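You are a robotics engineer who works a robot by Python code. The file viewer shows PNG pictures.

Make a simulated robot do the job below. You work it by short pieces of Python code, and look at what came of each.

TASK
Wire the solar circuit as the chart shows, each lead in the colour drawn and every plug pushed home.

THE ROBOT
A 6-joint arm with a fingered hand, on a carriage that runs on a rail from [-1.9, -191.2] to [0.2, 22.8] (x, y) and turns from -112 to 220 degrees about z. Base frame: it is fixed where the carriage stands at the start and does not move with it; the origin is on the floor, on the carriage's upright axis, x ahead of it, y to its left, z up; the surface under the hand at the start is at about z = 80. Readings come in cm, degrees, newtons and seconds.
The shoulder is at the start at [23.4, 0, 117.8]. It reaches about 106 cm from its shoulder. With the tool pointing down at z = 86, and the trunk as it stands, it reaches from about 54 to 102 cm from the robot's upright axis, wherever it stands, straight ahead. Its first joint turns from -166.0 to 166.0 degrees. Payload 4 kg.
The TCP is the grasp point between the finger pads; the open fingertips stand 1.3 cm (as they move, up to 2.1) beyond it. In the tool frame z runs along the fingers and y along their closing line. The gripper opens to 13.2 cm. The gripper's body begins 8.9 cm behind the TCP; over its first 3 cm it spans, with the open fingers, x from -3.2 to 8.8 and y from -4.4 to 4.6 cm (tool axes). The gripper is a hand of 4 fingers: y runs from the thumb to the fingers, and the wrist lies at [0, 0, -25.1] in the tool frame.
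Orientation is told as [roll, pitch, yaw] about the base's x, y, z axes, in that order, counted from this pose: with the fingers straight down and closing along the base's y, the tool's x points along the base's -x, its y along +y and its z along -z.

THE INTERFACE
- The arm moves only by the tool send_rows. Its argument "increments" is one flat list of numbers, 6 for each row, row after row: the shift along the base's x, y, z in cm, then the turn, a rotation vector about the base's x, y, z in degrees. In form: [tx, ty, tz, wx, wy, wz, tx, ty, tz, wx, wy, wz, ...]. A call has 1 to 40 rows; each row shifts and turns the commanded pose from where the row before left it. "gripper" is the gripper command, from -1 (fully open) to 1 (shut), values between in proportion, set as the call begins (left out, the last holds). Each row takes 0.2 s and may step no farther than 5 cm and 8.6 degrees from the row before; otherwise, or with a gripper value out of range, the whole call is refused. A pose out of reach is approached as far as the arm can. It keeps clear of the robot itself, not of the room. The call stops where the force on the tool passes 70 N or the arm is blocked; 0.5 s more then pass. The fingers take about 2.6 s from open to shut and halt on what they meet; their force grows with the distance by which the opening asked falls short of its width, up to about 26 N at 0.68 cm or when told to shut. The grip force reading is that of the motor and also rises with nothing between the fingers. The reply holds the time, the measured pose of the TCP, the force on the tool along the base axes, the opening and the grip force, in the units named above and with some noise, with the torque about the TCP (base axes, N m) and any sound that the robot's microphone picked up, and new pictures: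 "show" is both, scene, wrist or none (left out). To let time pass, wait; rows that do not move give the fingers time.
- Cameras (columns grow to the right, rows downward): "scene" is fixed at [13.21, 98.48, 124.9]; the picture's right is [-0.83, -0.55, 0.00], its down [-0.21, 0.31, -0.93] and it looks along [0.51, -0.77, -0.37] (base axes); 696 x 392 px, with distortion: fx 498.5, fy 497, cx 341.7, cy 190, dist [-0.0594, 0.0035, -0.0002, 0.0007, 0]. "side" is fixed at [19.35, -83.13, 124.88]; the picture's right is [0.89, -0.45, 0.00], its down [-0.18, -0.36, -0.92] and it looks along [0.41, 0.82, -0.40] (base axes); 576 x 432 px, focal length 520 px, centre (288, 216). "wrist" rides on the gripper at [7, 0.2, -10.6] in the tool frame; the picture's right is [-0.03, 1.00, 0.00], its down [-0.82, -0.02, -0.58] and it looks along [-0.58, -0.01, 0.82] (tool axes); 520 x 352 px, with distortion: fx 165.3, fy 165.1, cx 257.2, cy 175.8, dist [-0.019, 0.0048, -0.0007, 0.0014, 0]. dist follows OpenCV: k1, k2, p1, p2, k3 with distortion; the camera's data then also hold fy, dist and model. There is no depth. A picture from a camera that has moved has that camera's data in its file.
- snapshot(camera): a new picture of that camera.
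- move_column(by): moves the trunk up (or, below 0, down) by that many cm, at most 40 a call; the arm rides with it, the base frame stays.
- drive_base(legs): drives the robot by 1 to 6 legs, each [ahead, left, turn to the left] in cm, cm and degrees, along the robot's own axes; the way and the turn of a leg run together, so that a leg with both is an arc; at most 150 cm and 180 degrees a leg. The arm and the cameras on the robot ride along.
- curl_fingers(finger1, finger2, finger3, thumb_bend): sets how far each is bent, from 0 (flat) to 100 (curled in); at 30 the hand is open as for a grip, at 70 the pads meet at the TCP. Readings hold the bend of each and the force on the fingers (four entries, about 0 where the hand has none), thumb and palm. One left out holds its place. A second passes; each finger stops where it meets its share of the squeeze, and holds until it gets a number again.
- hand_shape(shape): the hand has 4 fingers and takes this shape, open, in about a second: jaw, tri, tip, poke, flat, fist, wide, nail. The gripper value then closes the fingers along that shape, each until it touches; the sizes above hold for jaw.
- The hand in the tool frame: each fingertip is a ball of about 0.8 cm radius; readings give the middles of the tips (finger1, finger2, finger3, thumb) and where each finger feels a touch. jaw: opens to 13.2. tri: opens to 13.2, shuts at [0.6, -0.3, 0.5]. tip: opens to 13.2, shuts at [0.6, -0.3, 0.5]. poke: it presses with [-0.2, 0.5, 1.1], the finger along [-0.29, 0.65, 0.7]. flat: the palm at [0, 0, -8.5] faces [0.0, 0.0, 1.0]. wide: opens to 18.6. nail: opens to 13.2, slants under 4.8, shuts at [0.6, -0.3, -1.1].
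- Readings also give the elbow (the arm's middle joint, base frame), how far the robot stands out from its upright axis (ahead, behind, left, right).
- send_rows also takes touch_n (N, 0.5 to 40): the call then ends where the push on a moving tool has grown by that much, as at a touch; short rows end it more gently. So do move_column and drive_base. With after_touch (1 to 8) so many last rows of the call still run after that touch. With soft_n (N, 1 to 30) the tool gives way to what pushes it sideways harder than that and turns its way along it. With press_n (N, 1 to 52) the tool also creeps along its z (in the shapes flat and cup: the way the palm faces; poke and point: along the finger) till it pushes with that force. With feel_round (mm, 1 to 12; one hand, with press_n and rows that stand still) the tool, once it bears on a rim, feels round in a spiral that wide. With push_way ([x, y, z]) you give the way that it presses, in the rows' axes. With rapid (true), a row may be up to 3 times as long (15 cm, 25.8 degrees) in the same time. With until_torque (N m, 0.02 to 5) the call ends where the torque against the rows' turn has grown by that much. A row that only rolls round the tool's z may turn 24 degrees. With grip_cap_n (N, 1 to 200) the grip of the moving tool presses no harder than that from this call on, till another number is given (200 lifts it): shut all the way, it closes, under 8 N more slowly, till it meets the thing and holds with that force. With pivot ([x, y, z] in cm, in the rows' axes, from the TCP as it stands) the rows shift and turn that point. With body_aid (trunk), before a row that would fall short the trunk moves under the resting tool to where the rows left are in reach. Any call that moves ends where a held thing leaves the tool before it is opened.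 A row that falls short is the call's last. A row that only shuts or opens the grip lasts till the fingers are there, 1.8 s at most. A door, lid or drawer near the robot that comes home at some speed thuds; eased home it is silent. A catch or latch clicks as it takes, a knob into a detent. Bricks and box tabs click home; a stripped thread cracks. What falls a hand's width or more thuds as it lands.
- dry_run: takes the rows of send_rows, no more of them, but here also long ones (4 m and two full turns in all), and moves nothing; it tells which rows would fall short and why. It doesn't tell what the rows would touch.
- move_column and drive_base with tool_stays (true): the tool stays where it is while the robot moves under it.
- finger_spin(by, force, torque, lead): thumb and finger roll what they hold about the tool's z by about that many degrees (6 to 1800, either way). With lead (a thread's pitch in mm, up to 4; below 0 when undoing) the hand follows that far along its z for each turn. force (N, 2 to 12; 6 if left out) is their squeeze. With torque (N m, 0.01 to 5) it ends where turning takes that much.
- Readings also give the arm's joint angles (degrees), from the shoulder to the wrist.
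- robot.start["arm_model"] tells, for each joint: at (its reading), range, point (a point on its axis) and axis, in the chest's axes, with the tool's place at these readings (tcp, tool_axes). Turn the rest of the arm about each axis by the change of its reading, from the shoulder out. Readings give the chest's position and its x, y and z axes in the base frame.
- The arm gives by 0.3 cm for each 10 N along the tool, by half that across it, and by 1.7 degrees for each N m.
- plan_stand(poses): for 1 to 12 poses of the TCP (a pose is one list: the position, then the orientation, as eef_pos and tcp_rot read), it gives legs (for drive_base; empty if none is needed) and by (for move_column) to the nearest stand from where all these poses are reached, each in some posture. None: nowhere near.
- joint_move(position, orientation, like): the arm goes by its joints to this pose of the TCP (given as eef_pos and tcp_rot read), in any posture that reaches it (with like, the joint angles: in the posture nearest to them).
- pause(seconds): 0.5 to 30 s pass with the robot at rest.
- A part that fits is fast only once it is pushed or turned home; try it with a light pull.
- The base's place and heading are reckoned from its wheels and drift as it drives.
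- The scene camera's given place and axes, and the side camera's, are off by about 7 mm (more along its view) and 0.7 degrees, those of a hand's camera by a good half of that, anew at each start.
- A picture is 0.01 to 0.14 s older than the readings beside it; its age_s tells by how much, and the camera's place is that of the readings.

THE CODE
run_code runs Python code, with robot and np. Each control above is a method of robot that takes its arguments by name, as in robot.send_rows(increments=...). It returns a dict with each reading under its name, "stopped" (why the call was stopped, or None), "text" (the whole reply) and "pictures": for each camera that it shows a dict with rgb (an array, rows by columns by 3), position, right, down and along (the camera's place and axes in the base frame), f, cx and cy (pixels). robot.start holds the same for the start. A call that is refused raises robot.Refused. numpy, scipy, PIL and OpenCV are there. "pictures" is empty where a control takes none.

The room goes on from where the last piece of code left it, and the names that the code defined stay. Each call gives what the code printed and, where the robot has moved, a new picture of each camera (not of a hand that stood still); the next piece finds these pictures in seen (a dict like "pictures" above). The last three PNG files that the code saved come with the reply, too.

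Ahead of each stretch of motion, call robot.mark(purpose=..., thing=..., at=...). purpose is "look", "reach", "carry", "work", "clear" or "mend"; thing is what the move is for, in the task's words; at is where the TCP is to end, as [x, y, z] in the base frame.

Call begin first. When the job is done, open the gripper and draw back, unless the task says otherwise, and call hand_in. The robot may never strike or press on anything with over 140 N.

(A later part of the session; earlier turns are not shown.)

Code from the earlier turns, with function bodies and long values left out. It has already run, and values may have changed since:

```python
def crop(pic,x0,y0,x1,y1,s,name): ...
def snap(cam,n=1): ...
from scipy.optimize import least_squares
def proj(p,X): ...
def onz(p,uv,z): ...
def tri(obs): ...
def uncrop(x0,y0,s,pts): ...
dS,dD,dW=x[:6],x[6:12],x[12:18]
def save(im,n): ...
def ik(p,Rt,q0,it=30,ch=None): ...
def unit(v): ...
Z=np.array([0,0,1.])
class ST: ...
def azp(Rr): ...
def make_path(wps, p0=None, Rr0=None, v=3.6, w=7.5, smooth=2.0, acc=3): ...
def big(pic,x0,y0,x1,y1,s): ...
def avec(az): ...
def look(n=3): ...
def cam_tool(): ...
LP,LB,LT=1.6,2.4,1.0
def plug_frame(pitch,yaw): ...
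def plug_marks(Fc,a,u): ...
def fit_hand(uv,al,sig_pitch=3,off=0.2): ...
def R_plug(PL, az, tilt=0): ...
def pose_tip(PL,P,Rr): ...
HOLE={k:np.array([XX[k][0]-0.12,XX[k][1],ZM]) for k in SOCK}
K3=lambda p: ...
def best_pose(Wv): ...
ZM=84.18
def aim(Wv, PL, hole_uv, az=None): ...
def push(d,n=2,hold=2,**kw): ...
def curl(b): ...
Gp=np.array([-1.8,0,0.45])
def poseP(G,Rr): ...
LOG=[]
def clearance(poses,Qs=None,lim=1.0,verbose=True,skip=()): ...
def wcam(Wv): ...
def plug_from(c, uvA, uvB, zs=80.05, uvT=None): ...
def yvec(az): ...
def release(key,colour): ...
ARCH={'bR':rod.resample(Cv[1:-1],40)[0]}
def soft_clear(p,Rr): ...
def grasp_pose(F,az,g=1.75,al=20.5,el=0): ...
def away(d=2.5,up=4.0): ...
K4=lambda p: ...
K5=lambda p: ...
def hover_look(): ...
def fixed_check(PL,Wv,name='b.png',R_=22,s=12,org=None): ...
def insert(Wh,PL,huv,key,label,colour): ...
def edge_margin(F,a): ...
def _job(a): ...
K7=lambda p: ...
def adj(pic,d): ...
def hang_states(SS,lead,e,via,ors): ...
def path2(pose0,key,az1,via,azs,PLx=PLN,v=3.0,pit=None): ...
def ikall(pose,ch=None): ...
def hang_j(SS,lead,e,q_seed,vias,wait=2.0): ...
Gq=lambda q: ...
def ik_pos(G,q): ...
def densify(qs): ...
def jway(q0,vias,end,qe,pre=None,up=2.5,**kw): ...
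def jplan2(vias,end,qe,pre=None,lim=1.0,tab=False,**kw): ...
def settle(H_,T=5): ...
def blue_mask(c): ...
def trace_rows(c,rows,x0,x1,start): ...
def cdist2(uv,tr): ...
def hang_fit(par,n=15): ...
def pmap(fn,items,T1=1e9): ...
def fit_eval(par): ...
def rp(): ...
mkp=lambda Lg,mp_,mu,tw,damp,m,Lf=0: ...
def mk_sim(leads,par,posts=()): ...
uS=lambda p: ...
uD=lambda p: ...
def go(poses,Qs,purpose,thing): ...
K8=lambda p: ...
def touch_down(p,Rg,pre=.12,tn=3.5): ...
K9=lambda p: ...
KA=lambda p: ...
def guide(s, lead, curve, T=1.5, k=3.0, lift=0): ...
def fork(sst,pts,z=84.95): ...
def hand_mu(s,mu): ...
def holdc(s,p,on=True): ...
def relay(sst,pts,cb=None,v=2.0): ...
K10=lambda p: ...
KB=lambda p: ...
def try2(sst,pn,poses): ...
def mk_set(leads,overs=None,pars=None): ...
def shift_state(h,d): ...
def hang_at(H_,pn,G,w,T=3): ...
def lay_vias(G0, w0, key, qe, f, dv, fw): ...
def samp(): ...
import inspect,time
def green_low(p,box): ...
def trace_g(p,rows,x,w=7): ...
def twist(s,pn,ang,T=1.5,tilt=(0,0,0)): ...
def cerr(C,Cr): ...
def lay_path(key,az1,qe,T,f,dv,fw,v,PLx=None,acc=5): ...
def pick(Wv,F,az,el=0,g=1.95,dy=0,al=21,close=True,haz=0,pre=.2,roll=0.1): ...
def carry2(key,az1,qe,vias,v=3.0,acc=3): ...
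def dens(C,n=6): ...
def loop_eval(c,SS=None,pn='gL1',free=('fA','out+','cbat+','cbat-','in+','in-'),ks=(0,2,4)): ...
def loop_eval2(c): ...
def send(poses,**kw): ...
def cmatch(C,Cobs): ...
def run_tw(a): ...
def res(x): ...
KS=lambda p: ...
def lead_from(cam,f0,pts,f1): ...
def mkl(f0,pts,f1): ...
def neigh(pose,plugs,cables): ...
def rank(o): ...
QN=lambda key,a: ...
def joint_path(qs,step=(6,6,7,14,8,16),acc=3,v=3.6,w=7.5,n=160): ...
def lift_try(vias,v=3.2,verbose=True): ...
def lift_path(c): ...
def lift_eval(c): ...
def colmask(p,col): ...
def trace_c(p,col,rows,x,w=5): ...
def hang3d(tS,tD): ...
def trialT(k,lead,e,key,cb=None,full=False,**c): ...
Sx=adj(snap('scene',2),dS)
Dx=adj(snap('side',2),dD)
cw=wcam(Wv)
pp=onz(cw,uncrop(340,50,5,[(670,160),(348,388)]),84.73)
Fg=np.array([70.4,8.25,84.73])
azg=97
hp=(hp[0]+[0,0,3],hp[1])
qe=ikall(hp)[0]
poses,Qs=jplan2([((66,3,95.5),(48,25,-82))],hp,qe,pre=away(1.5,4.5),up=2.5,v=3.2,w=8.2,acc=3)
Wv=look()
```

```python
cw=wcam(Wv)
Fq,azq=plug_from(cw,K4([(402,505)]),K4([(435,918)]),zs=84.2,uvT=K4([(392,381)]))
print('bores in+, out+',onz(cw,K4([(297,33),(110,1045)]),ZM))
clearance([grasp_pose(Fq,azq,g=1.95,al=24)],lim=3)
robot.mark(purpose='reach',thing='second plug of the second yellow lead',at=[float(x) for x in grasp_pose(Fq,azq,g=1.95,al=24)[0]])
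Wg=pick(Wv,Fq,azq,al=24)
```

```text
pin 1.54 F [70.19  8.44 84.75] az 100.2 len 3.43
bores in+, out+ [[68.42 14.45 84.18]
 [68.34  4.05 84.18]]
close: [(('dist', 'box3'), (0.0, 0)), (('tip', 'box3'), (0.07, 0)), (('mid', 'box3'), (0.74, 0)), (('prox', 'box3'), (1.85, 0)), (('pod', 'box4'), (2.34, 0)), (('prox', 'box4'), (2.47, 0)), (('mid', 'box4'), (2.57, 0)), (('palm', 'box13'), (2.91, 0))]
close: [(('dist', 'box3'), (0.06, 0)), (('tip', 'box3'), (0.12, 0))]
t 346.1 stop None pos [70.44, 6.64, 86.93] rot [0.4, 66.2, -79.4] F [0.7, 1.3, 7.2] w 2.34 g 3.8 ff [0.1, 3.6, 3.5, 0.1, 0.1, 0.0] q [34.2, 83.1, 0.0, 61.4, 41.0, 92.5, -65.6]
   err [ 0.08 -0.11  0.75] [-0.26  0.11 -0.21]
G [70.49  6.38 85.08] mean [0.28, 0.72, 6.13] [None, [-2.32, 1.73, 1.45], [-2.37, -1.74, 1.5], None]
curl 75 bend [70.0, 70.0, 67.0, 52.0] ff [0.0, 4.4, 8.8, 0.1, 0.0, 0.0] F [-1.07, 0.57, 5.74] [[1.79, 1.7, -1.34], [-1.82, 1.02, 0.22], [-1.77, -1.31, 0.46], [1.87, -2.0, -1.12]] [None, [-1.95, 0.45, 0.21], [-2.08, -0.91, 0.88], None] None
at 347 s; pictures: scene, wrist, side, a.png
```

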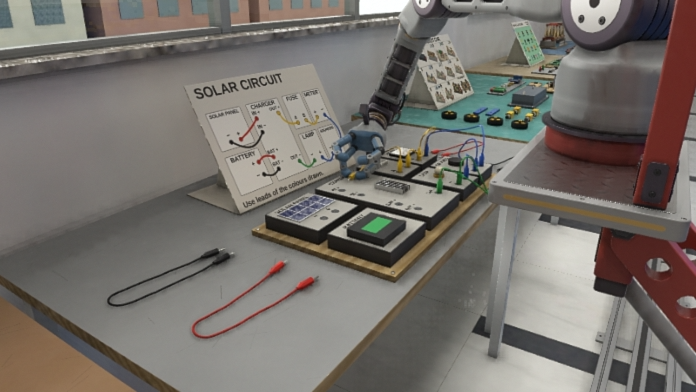

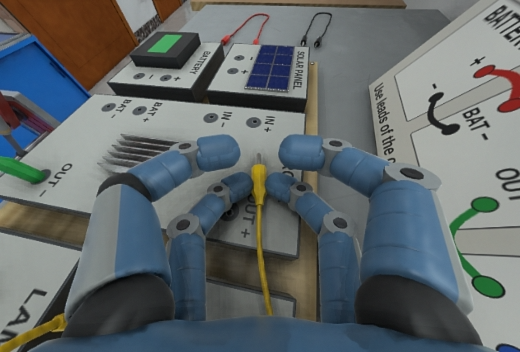

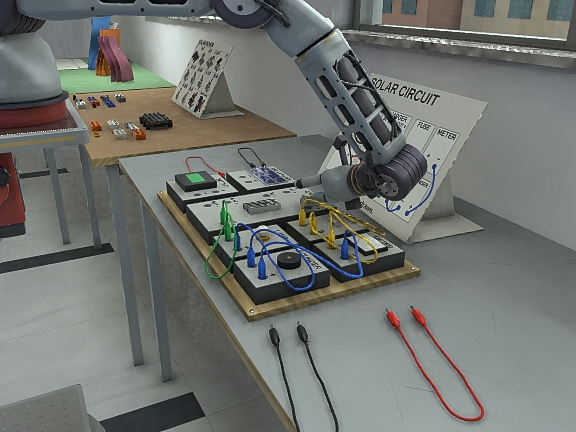

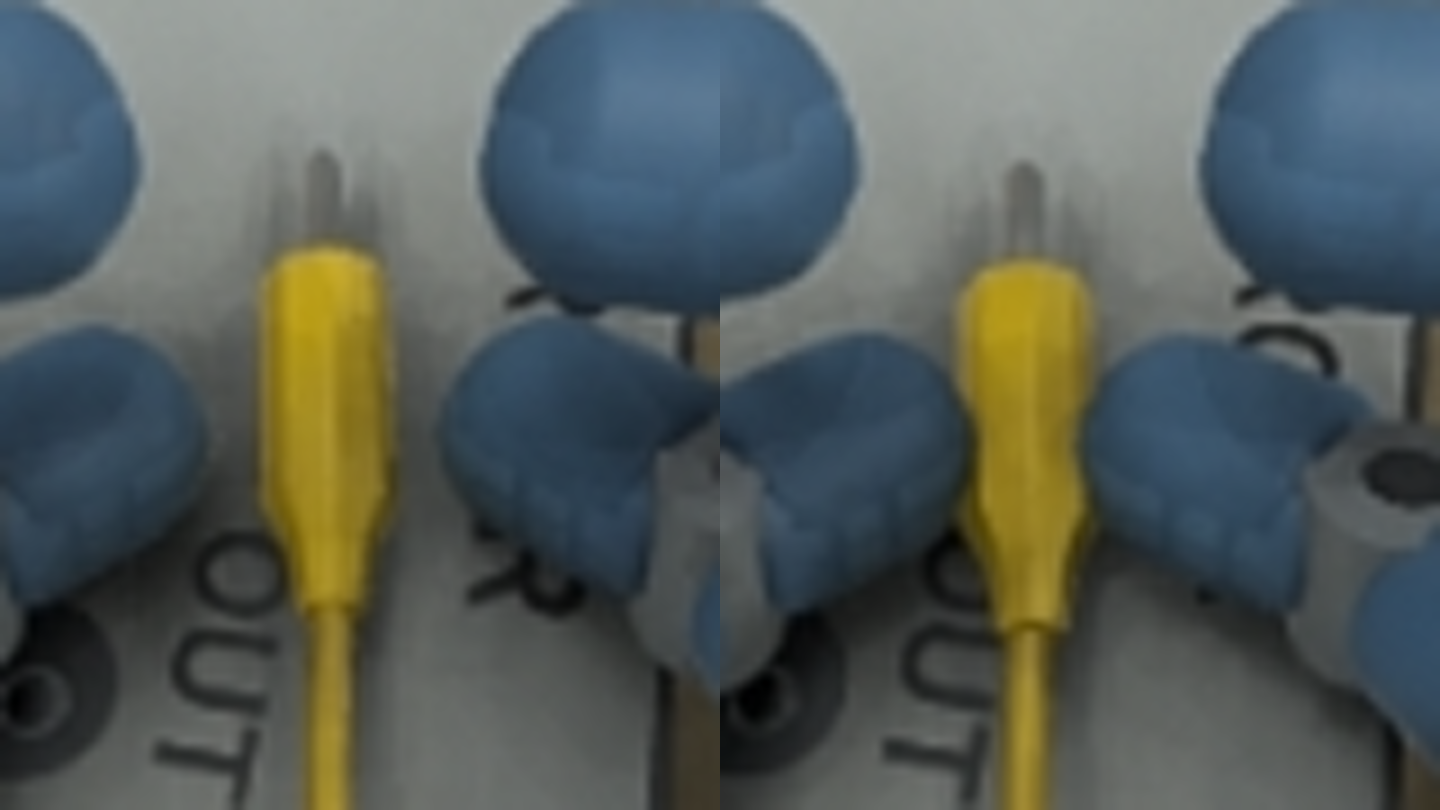

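```python
PL=fit_hand(K5([(1024,160),(1026,260),(1028,505),(1031,626)]),24)
HOLE['out+']=np.array([68.33,4.03,ZM]); HOLE['in+']=np.array([68.42,14.48,ZM])
for a in (70,80,90,100):
    p_=pose_tip(PL,HOLE['out+']-[0,0,1.3],R_plug(PL,a)); print(a,ikall(p_)[1].round(0),end=' '); clearance([p_],lim=1.3)
q_now=ik(ST.cp,ST.cR,ST.q,ch=ST.chest)[0]
az1=86; end=pose_tip(PL,HOLE['out+']+[0,0,1.0],R_plug(PL,az1)); qe=ikall(end)[1]
poses,Qs=jplan2([((69.5,6,91.5),(62,45,-86))],end,qe,pre=(ST.cp+[0,0,2.2],ST.cR),up=2.0,v=3,w=8.2,acc=3,tab=True)
```

```text
F [-1.22 -0.21  2.14] pitch 24.5 yaw -0.1 g 1.83 tip [-0.55 -0.21  3.6 ] res [ 0.19 -0.56 -0.28  0.85  0.24 -0.73 -0.1  -0.18 -0.18  0.17]
70 [   7.   59.  102.  134.  -34. -125.] close: [(('idle', 'box3'), (1.2, 0))]
80 [   6.   57.  106.  125.  -30. -125.] close: [(('idle', 'box3'), (1.2, 0))]
90 [   6.   56.  110.  113.  -27. -122.] close: [(('idle', 'box3'), (1.2, 0))]
100 [   7.   55.  114.   98.  -24. -117.] close: [(('idle', 'box9'), (1.01, 0)), (('idle', 'box3'), (1.2, 0))]
rows 19 margin [128.  35.  27.  43.  22.  45.] q6 nearest 0: 4.0 end [   6.   54.  109.  121.  -29. -126.]
close: []
soft [3, 3, 3, 4, 5, 6, 7, 8, 8, 9, 9, 9, 8, 8, 8, 8, 8, 7, 7]
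0 [70.59  6.44 85.99] [100.  24.] roll 1 [ 34.  82.  63.  41.  92. -66.]
1 [70.67  6.47 87.34] [98. 25.] roll 2 [ 35.  79.  67.  43.  89. -67.]
2 [70.62  6.44 88.07] [94. 28.] roll 4 [ 35.  74.  75.  45.  83. -70.]
3 [70.44  6.37 88.68] [90. 31.] roll 6 [ 36.  70.  82.  48.  76. -73.]
4 [70.36  6.34 89.35] [87. 35.] roll 8 [ 36.  66.  89.  52.  69. -76.]
5 [70.15  6.25 90.05] [84. 40.] roll 10 [ 36.  61.  96.  55.  61. -79.]
6 [70.02  6.19 90.75] [83. 46.] roll 13 [ 35.  57. 102.  59.  53. -83.]
7 [69.86  6.08 91.28] [82. 53.] roll 15 [ 33.  53. 107.  63.  45. -86.]
8 [69.82  5.91 91.34] [82. 59.] roll 17 [ 31.  50. 112.  69.  37. -91.]
9 [69.66  5.65 91.21] [82. 66.] roll 18 [ 29.  48. 115.  76.  28. -96.]
10 [69.55  5.4  91.07] [83. 74.] roll 18 [  26.   47.  118.   82.   20. -100.]
11 [69.39  5.13 90.95] [84. 82.] roll 17 [  22.   46.  119.   89.   12. -105.]
12 [69.27  4.87 90.84] [86. 90.] roll 16 [  19.   46.  120.   96.    4. -110.]
13 [69.15  4.6  90.74] [87. 97.] roll 13 [  15.   46.  119.  102.   -4. -114.]
14 [69.05  4.39 90.67] [ 88. 102.] roll 10 [  12.   47.  117.  108.  -11. -118.]
15 [68.94  4.17 90.6 ] [ 88. 107.] roll 7 [  10.   48.  115.  113.  -18. -122.]
16 [68.81  4.02 90.4 ] [ 87. 112.] roll 3 [   8.   50.  113.  119.  -24. -126.]
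17 [68.61  4.12 89.34] [ 86. 114.] roll 1 [   6.   53.  110.  121.  -28. -127.]
18 [68.55  4.16 88.52] [ 86. 115.] roll 0 [   6.   54.  109.  121.  -29. -126.]
at 347 s; pictures: none, as the robot has not moved
```

```python
r=go(poses,Qs,'carry','second yellow plug to OUT+'); Wh=hover_look()
```

```text
dry: every row is in reach
fingertips at the last pose, as now bent (base frame): [[70.6, 8.1, 88.6], [69.5, 4.2, 88.6], [67.2, 4.3, 88.5], [66.8, 8.3, 88.4]]
t 351.5 stop None pos [68.45, 6.09, 88.05] rot [0.0, -24.7, -94.3] F [-0.5, -0.5, 0.1] w 2.34 g 3.1 ff [0.0, 3.5, 3.4, 0.0, 0.0, 0.1] q [6.2, 54.0, 0.0, 109.5, 120.4, -29.0, -125.8]
   err [-0.22  0.08 -0.18] [-0.18  0.08 -0.3 ]
at 351 s; pictures: scene, wrist, side, a.png
```

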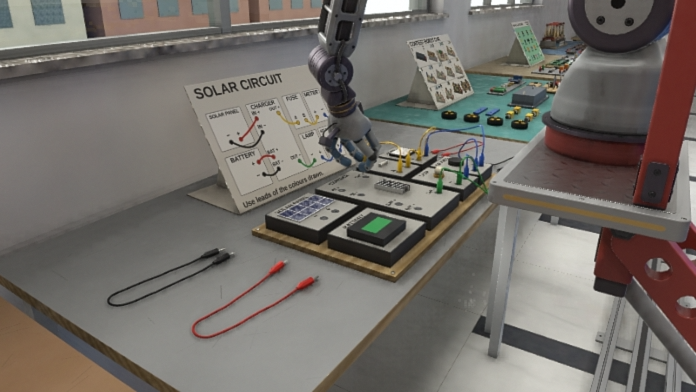

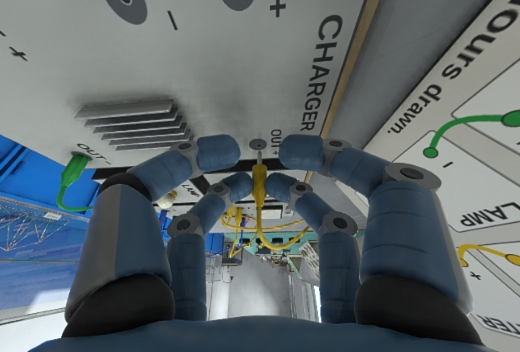

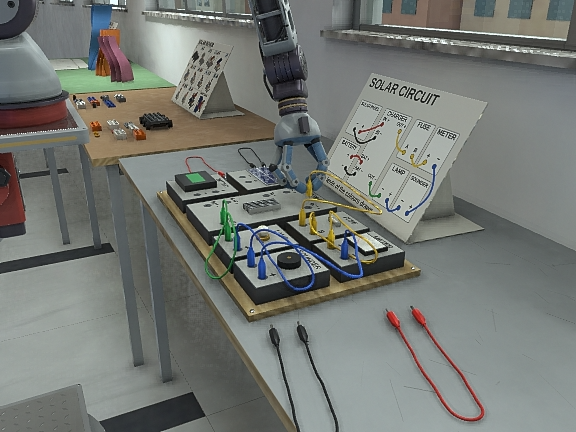

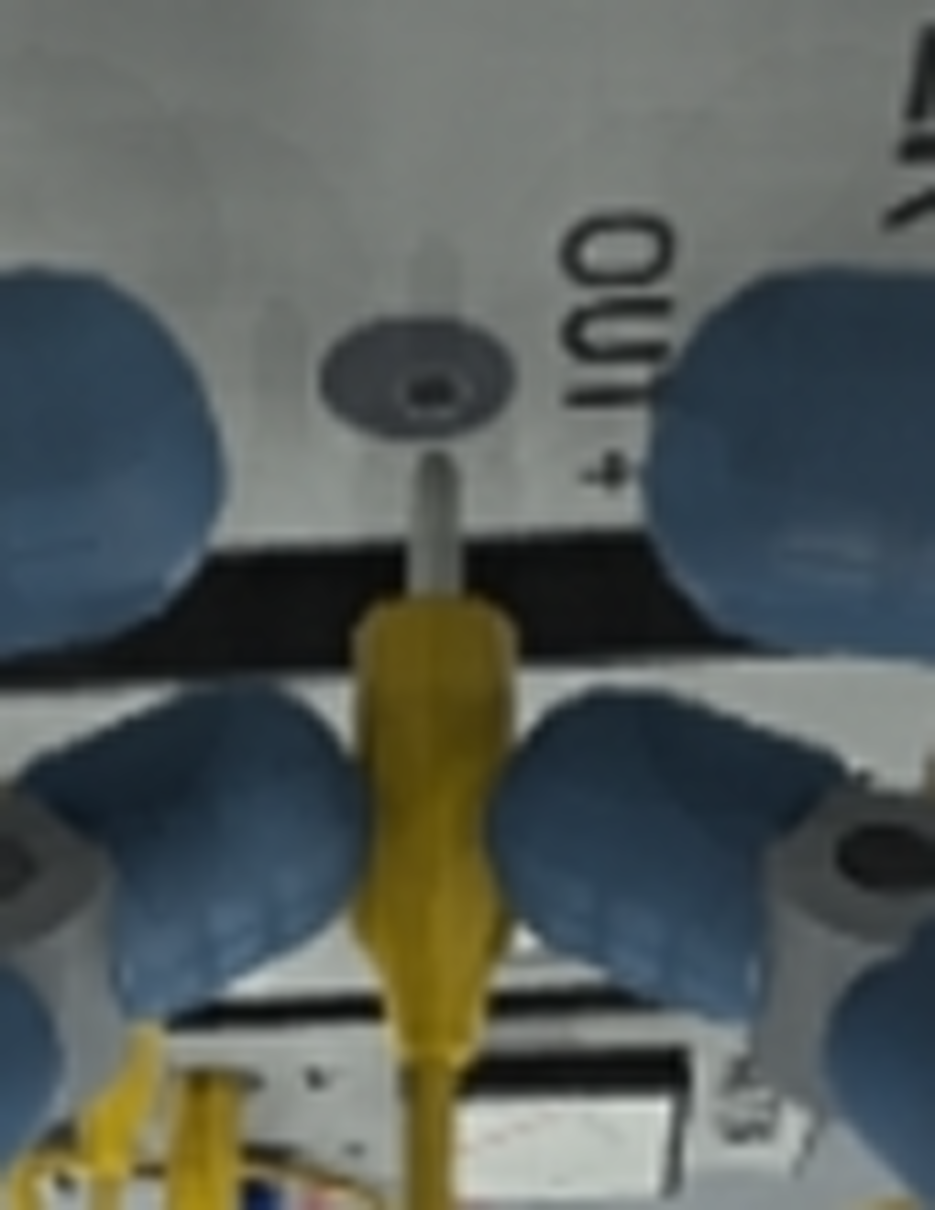

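```python
PL=fit_hand(K3([(436,450),(436,597),(np.nan,np.nan),(433,1058)]),26,sig_pitch=5); fixed_check(PL,Wh,R_=18,s=16); h,Rn=aim(Wh,PL,K3([(430,392)]))
```

```text
F [-1.1  -0.16  2.02] pitch 30.0 yaw 1.0 g 1.75 tip [-0.3  -0.13  3.41] res [ 0.29  0.33 -0.32 -0.34  0.11  0.14  0.04  0.8 ]
hole [68.34  3.91 84.27] tip [68.43  4.32 85.26] d [-0.08 -0.42 -0.99] axis [ 0.03  0.09 -1.  ] zoff -0.12
at 351 s; pictures: b.png
```

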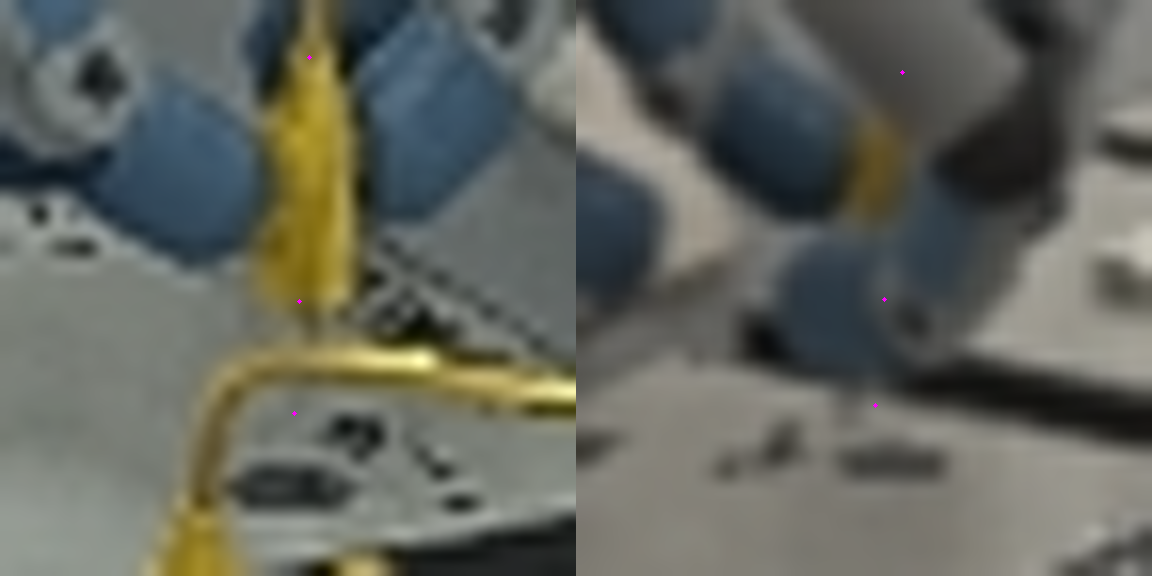

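```python
cw=wcam(Wh); ring=onz(cw,K3([(417,376)]),ZM)[0]; print(ring)
for nm,c in (('D',ST.D),('S',ST.S)): print(nm,((proj(c,ring).ravel()-ST.org[nm]+.5)*16-.5).round(0))
pb,Rb=best_pose(Wh)
for pit in (24,27,30,33):
    def res(x):
        a,u=plug_frame(pit,x[3]); uv=K3([(436,450),(436,597),(433,1058)]); return np.r_[((proj(cam_tool(),plug_marks(x[:3],a,u)[[0,1,3]])-uv)/.3).ravel(),((np.array([-1.8,0,.4])-x[:3])@u-.2)/.1]
    s_=least_squares(res,[-1.1,0,2,0]); a,u=plug_frame(pit,s_.x[3]); T_=pb+Rb@(s_.x[:3]+LP*a); print(pit,np.linalg.norm(s_.fun).round(2),T_,[((proj(c,T_).ravel()-ST.org[nm]+.5)*16-.5).round(0) for nm,c in (('D',ST.D),('S',ST.S))])
```

```text
[68.1   4.2  84.18]
D [287. 488.]
S [314. 465.]
24 6.2 [68.27  4.41 85.3 ] [array([293., 400.]), array([298., 395.])]
27 3.18 [68.27  4.37 85.2 ] [array([294., 408.]), array([299., 401.])]
30 0.63 [68.27  4.36 85.13] [array([294., 413.]), array([299., 405.])]
33 2.46 [68.27  4.38 85.08] [array([294., 416.]), array([299., 409.])]
at 351 s; pictures: none, as the robot has not moved
```

```python
clearance([pose_tip(PL,h-[0,0,1.3],Rn)],lim=1.2)
ok=insert(Wh,PL,K3([(430,392)]),'out+','OUT+','yellow'); print(ok)
```

```text
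close: [(('idle', 'box3'), (0.82, 0))]
hole [68.34  3.91 84.27] tip [68.43  4.32 85.26] d [-0.08 -0.42 -0.99] axis [ 0.03  0.09 -1.  ] zoff -0.12
t 353.2 stop None pos [68.52, 5.88, 86.48] rot [-0.9, -30.2, -93.9] F [-0.7, -0.6, 2.4] w 2.34 g 3.9 ff [0.1, 3.9, 3.7, 0.0, 0.0, 0.0] q [4.0, 57.5, 0.0, 107.6, 115.3, -33.8, -119.2]
   err [-0.15  0.03 -0.04] [-0.47 -0.25 -0.3 ]
depth 0.57
t 354.3 stop None pos [68.63, 5.92, 85.86] rot [-0.9, -30.3, -93.9] F [-0.2, 0.6, 4.1] w 2.35 g 4.1 ff [0.0, 4.0, 4.2, 0.0, 0.0, 0.0] q [3.9, 58.4, 0.0, 107.1, 114.8, -33.7, -118.4]
   err [-0.04  0.07  0.09] [-0.57 -0.25 -0.3 ]
   mean [-0.24, 1.1, 3.92] tip [68.32  3.96 83.07] [None, [-2.04, 0.26, 0.23], [-2.06, -0.56, 0.43], None] [[-1.83, 0.84, 0.16], [-1.82, -1.25, 0.26]] [] []
depth 1.19 [0.0, 4.0, 4.2, 0.0, 0.0, 0.0]
curl 64.5 bend [70.0, 64.0, 64.0, 52.0] ff [0.1, 0.0, 0.0, 0.0, 0.0, 0.0] F [0.01, 0.24, 0.93] [[1.79, 1.7, -1.34], [-1.79, 1.81, 0.41], [-1.82, -1.82, 0.5], [1.87, -2.0, -1.12]] None None
t 356.5 stop None pos [68.47, 5.76, 87.56] rot [0.4, -22.4, -94.3] F [-0.2, 0.3, -0.2] w 2.34 g 0.2 ff [0.0, 0.0, 0.0, 0.0, 0.0, 0.0] q [7.6, 54.0, 0.0, 109.9, 121.2, -26.4, -127.6]
   err [-0.01  0.01 -0.14] [-0.43 -0.34 -0.1 ]
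curl 71 bend [70.0, 68.0, 68.0, 98.0] ff [0.0, 7.8, 8.3, 0.0, 0.0, 0.0] F [0.01, -0.01, 0.75] [[1.79, 1.7, -1.34], [-1.75, 1.06, 0.55], [-1.75, -1.11, 0.65], [1.87, -2.0, -1.12]] [None, [-1.92, 0.54, 0.78], [-2.02, -0.53, 0.75], None] None
t 359.2 stop None pos [68.46, 5.84, 86.66] rot [0.5, -22.7, -94.3] F [-0.1, 3.2, 9.4] w 2.32 g 10.0 ff [0.1, 9.8, 10.1, 0.0, 0.1, 0.0] q [7.2, 55.3, 0.0, 109.5, 119.2, -26.3, -125.2]
   err [-0.02  0.09  0.36] [-0.73 -0.41 -0.06]
   mean [0.87, 3.17, 10.16] tip [68.24  4.26 83.63] [None, [-1.99, 0.34, 0.55], [-1.94, -0.52, 0.63], None] [[-1.76, 0.98, 0.42], [-1.86, -0.92, 0.48]] [] []
HEARD []
False
at 359 s; pictures: scene, wrist, side, a.png
```

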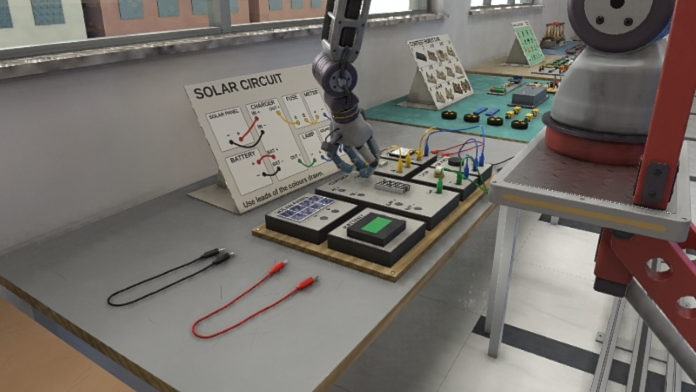

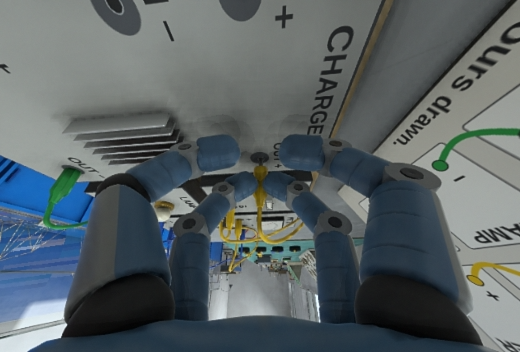

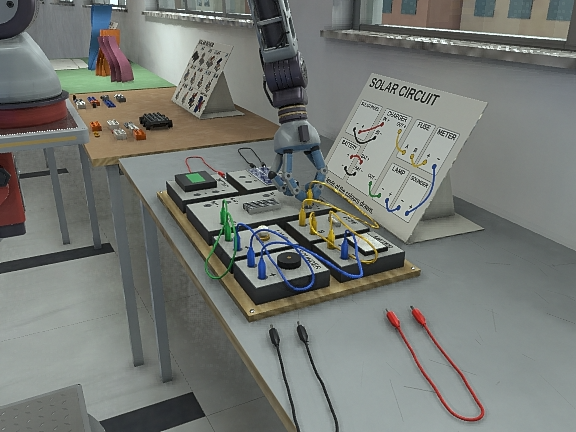

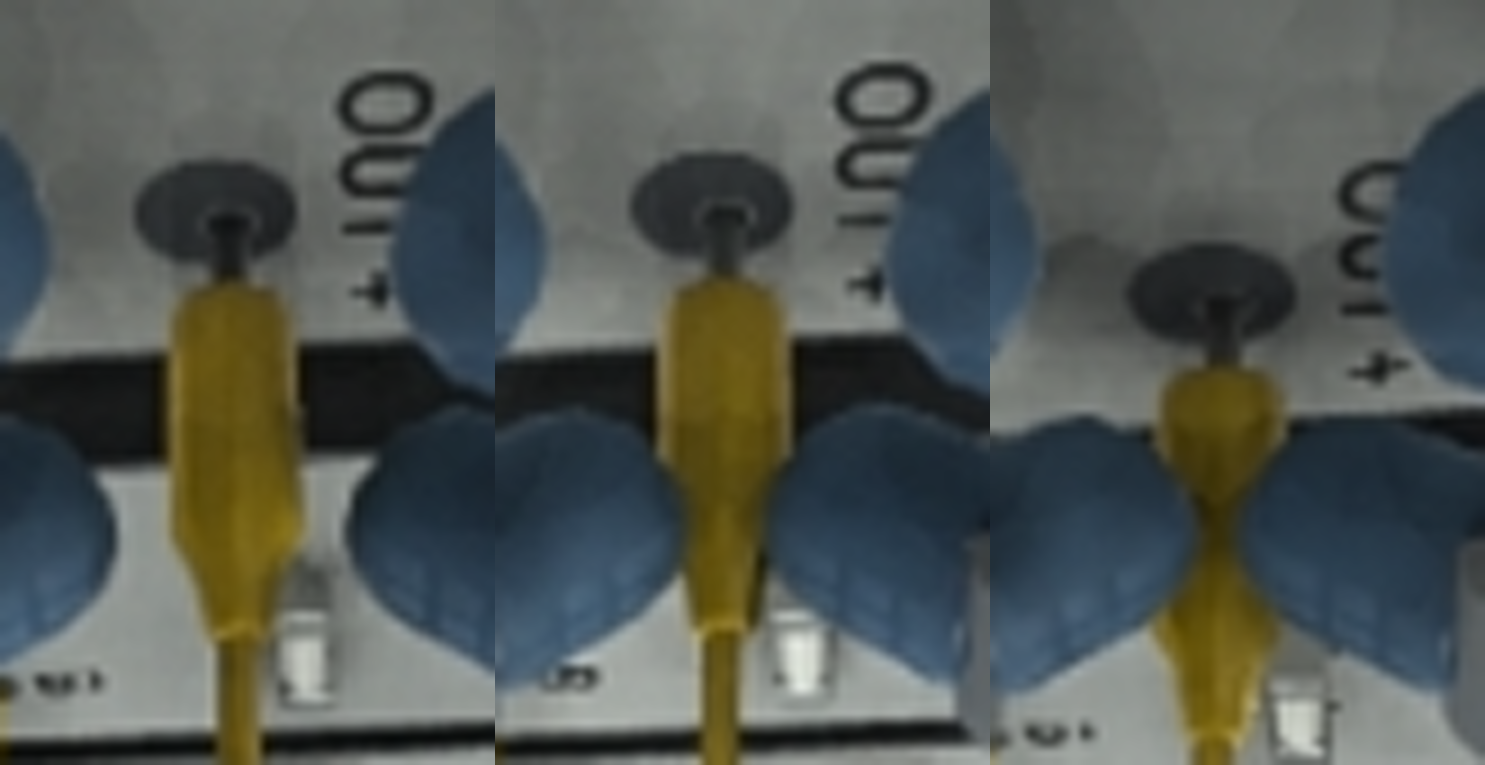

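```python
Wh=hover_look(); save(np.hstack([big(ST.D,285,165,335,215,14),big(ST.S,345,140,395,190,14)]),'b.png'); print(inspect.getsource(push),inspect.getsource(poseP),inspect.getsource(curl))
```

```text
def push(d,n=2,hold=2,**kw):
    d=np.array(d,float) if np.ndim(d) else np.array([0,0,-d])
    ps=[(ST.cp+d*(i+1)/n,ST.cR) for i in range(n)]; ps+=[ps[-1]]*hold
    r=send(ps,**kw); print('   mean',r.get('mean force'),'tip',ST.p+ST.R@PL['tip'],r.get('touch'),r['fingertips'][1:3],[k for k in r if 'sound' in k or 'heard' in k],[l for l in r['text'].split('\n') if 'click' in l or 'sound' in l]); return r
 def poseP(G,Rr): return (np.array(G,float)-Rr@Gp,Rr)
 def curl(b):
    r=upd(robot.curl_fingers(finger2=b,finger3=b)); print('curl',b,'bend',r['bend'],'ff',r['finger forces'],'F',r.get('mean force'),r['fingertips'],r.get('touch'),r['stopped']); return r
at 359 s; pictures: a.png, b.png
```

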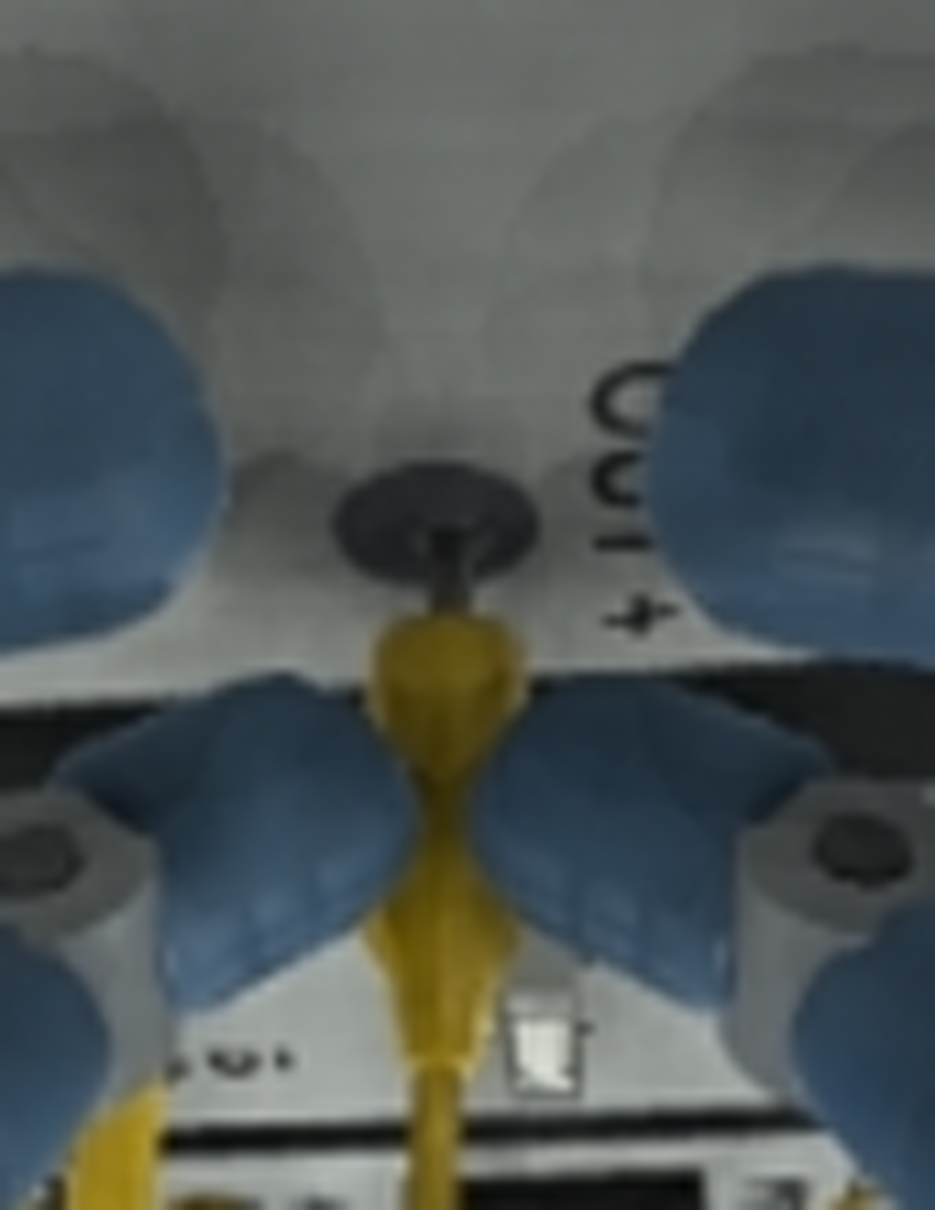

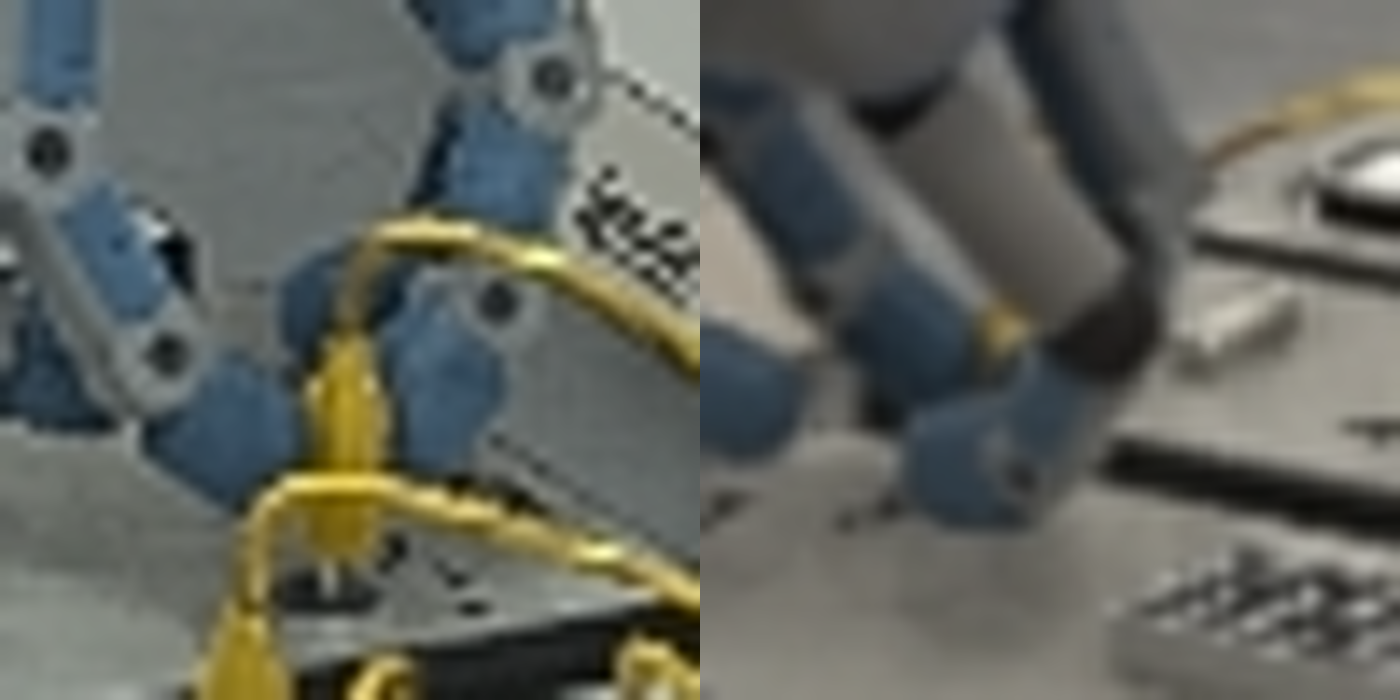

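```python
def standing(Wv,uvH,uvA,uvB):
    c=wcam(Wv); hb=onz(c,[uvH],ZM)[0]; az=azp(Wv['T'][1])[0]; f=avec(az); y_=yvec(az)
    def geo(x):
        up=unit(Z+x[1]*f+x[2]*y_); u=unit(f-(f@up)*up); return hb+x[0]*up,-up,u
    s_=least_squares(lambda x:(proj(c,plug_marks(*geo(x))[[1,3]])-[uvA,uvB]).ravel(),[.8,0,0]); Fc,a,u=geo(s_.x)
    print('bore',hb,'gap %.2f lean fwd %.1f side %.1f'%(s_.x[0],*np.degrees(np.arctan(s_.x[1:]))),'taper end',Fc-3.4*a,'res',s_.fun.round(2)); return hb,Fc,a
standing(Wh,*K3([(450,543),(450,612),(438,1062)])); print('Gp',Gp,best_pose(Wh)[0]+best_pose(Wh)[1]@Gp, ST.cp+ST.cR@Gp)
robot.mark(purpose='mend',thing='regrip the yellow plug in OUT+',at=[float(x) for x in ST.cp+[0,-.2,2.0]])
curl(64.5)
send(make_path([(ST.cp+[0,-.25,1.95],ST.cR)],v=1.0,w=4,acc=2))
Wh=hover_look()
```

```text
bore [68.23  3.83 84.18] gap 0.84 lean fwd -12.8 side -2.5 taper end [67.98  2.9  88.31] res [-0.26  0.06  0.06 -0.05]
Gp [-1.8   0.    0.45] [68.26  4.12 87.  ] [68.35  3.92 86.56]
curl 64.5 bend [70.0, 63.0, 63.0, 52.0] ff [0.1, 0.0, 0.1, 0.0, 0.0, 0.0] F [0.18, 1.31, 3.34] [[1.79, 1.7, -1.34], [-1.78, 1.93, 0.49], [-1.75, -2.02, 0.55], [1.87, -2.0, -1.12]] None None
t 361.2 stop None pos [68.36, 5.45, 88.14] rot [0.4, -22.4, -94.2] F [-0.3, -0.9, 0.2] w 2.31 g 0.1 ff [0.0, 0.0, 0.0, 0.1, 0.1, 0.0] q [7.8, 53.3, 0.0, 110.1, 121.8, -26.6, -128.6]
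   err [-0.12 -0.05 -0.11] [-0.43 -0.34 -0.  ]
at 361 s; pictures: scene, wrist, side, a.png
```

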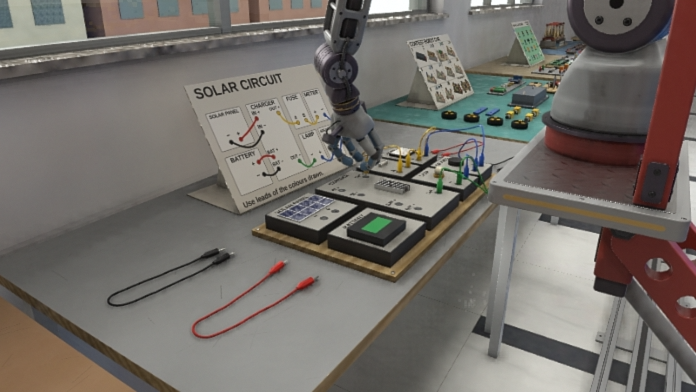

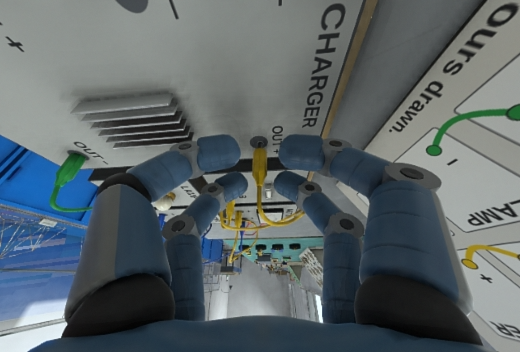

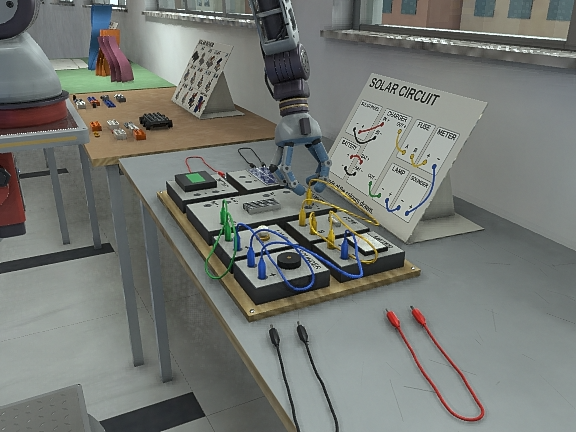

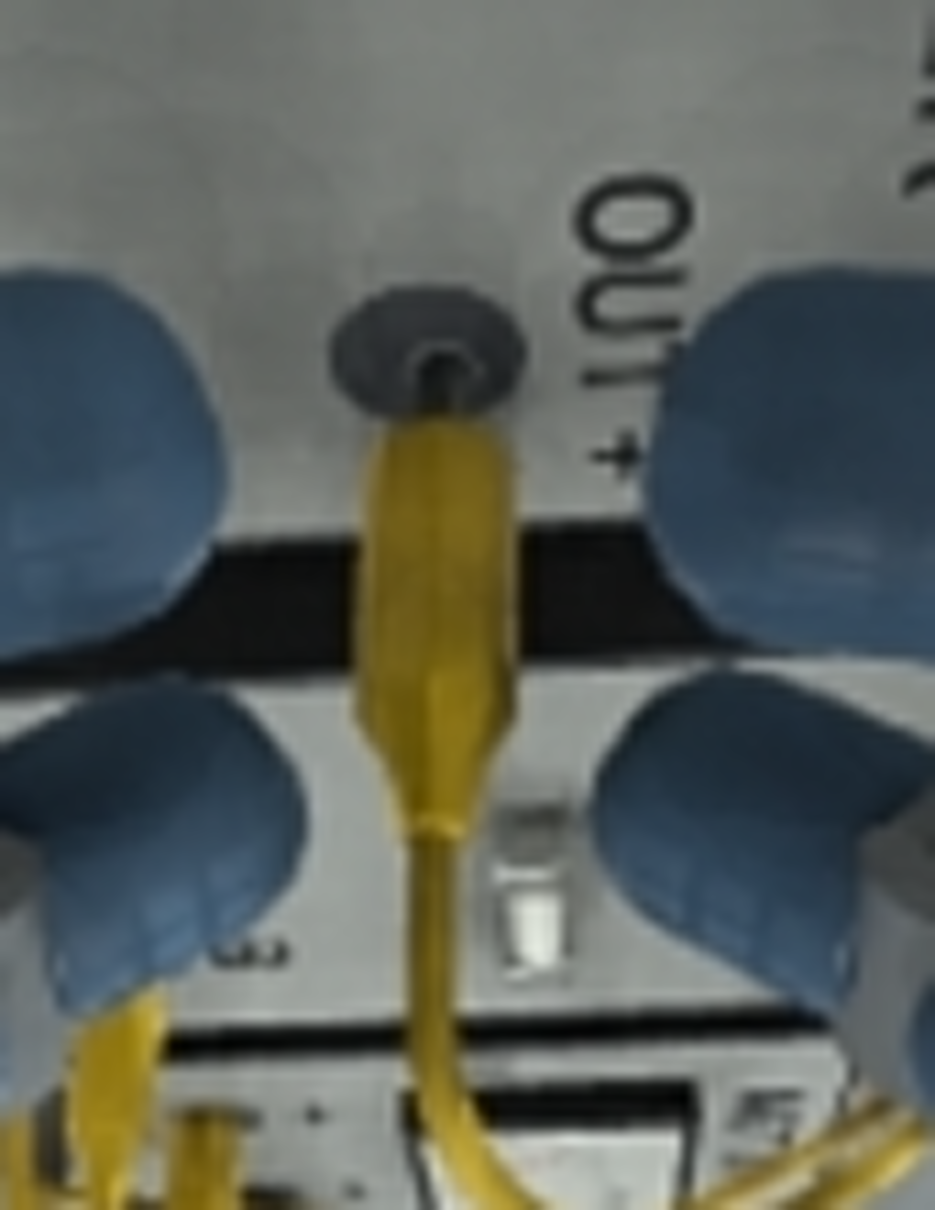

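```python
hb,Fc,a=standing(Wh,*K3([(440,370),(440,416),(433,826)])); pb,Rb=best_pose(Wh); print('tips mid',pb+Rb@Gp)
PLw=dict(tip=Rb.T@(Fc+1.6*a-pb),F=Rb.T@(Fc-pb),a=Rb.T@a); fixed_check(PLw,Wh,R_=18,s=16)
print(tri([(wcam(Wh),K3([(433,826)])[0]),(ST.D,proj(ST.D,Fc-3.4*a).ravel())]))
```

```text
bore [68.23  3.87 84.18] gap 0.89 lean fwd -4.7 side -1.8 taper end [68.07  3.53 88.45] res [-0.2  -0.    0.04  0.  ]
tips mid [68.27  3.68 88.45]
(array([68.1 ,  3.64, 88.4 ]), [array([0.34, 0.18]), array([-0.14,  0.07])])
at 361 s; pictures: b.png
```

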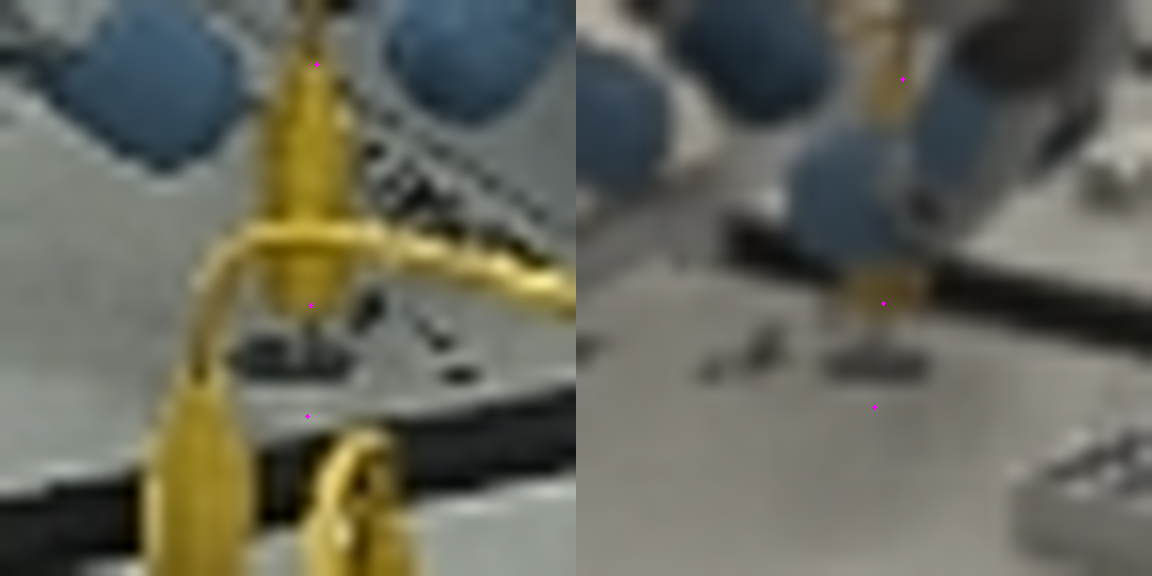

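```python
robot.mark(purpose='work',thing='press yellow plug home in OUT+',at=[float(x) for x in ST.cp+[0,0.15,-2.1]])
send([(ST.cp+np.array([-.12,-.13,-.4])*f,ST.cR) for f in (.5,1)]); W_a=look(1); r=curl(71); W_b=look(1)
tt=r.get('touch'); okg=tt[1] is not None and tt[2] is not None and abs((tt[1][0]+tt[2][0])/2+1.8)<0.13; print(okg)
ims=[W_a,W_b]
if okg:
    n0=len(LOG); p0=ST.cp.copy(); ps=[(p0+np.array(d),ST.cR) for d in ([.08,.13,-.2],[.12,.2,-.5],[.12,.22,-.8],[.12,.22,-1.1],[.12,.22,-1.4],[.12,.22,-1.7],[.12,.22,-1.7],[.12,.22,-1.7])]
    r=send(ps); print(r.get('mean force'),r.get('touch'),[l['heard'] for l in LOG[n0:] if 'heard' in l]); ims.append(look(2))
save(np.hstack([big(w,235,125,290,210,9) for w in ims]),'a.png')
```

```text
t 361.9 stop None pos [68.36, 5.53, 87.81] rot [0.3, -22.4, -94.4] F [0.1, -0.6, -0.2] w 2.31 g 0.1 ff [0.1, 0.0, 0.1, 0.1, 0.1, 0.0] q [7.9, 53.7, 0.0, 110.1, 121.1, -26.4, -127.8]
   err [-0.    0.16 -0.04] [-0.42 -0.25 -0.24]
curl 71 bend [70.0, 68.0, 69.0, 96.0] ff [0.0, 7.5, 7.7, 0.0, 0.0, 0.1] F [-0.06, 0.34, 0.34] [[1.79, 1.7, -1.34], [-1.85, 1.0, 0.65], [-1.79, -0.92, 0.69], [1.87, -2.0, -1.12]] [None, [-1.56, 0.53, 0.71], [-1.69, -0.46, 0.71], None] None
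False
at 363 s; pictures: scene, wrist, side, a.png
```

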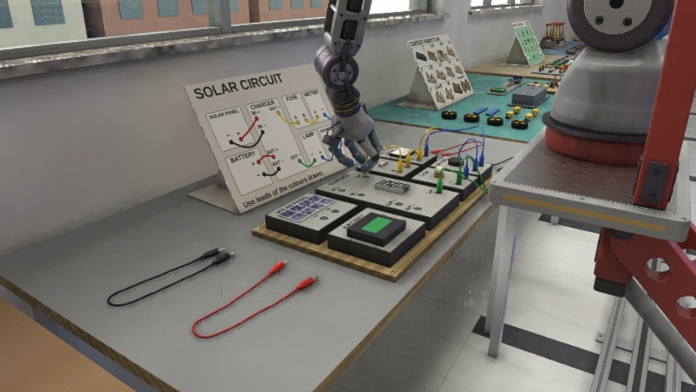

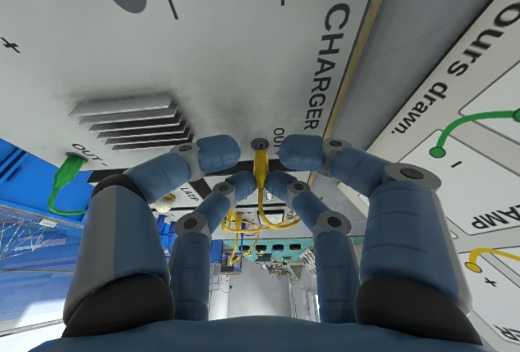

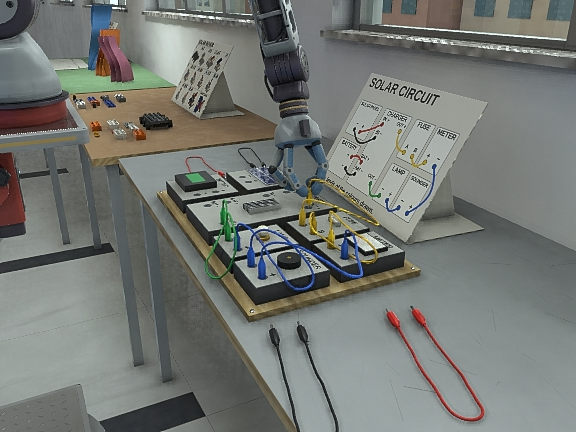

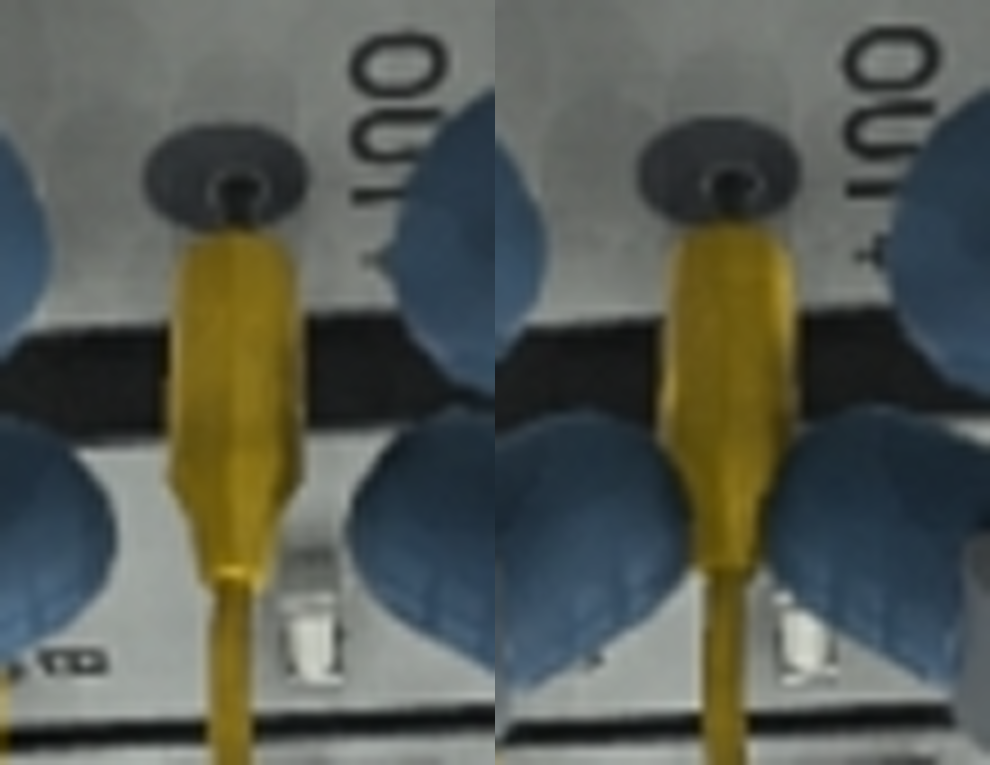

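```python
n0=len(LOG); p0=ST.cp.copy(); ps=[(p0+np.array(d),ST.cR) for d in ([.06,.16,-.12],[.1,.27,-.35],[.1,.27,-.6],[.1,.27,-.8],[.1,.27,-.8],[.1,.27,-.8])]
r=send(ps); tt=r.get('touch'); print(r.get('mean force'),tt,[l['heard'] for l in LOG[n0:] if 'heard' in l]); ims=[look(2)]
okg=tt[1] is not None and tt[2] is not None and abs((tt[1][0]+tt[2][0])/2+1.8)<0.16 and abs(r['mean force'][1])<1.8; print(okg)
if okg:
    r=push(0.9,n=3,hold=2); ims.append(look(2))
save(np.hstack([big(w,235,125,290,210,9) for w in ims]),'a.png')
```

```text
t 364.6 stop None pos [68.41, 5.72, 87.21] rot [0.4, -22.6, -94.3] F [0.0, -0.6, 8.2] w 2.31 g 9.2 ff [0.1, 9.0, 9.5, 0.0, 0.1, 0.0] q [7.4, 54.5, 0.0, 109.7, 120.2, -26.5, -126.5]
   err [-0.05  0.08  0.16] [-0.63 -0.33 -0.1 ]
[-0.13, -1.01, 7.52] [None, [-1.63, 0.6, 0.58], [-1.64, -0.55, 0.6], None] []
False
at 365 s; pictures: scene, wrist, side, a.png
```

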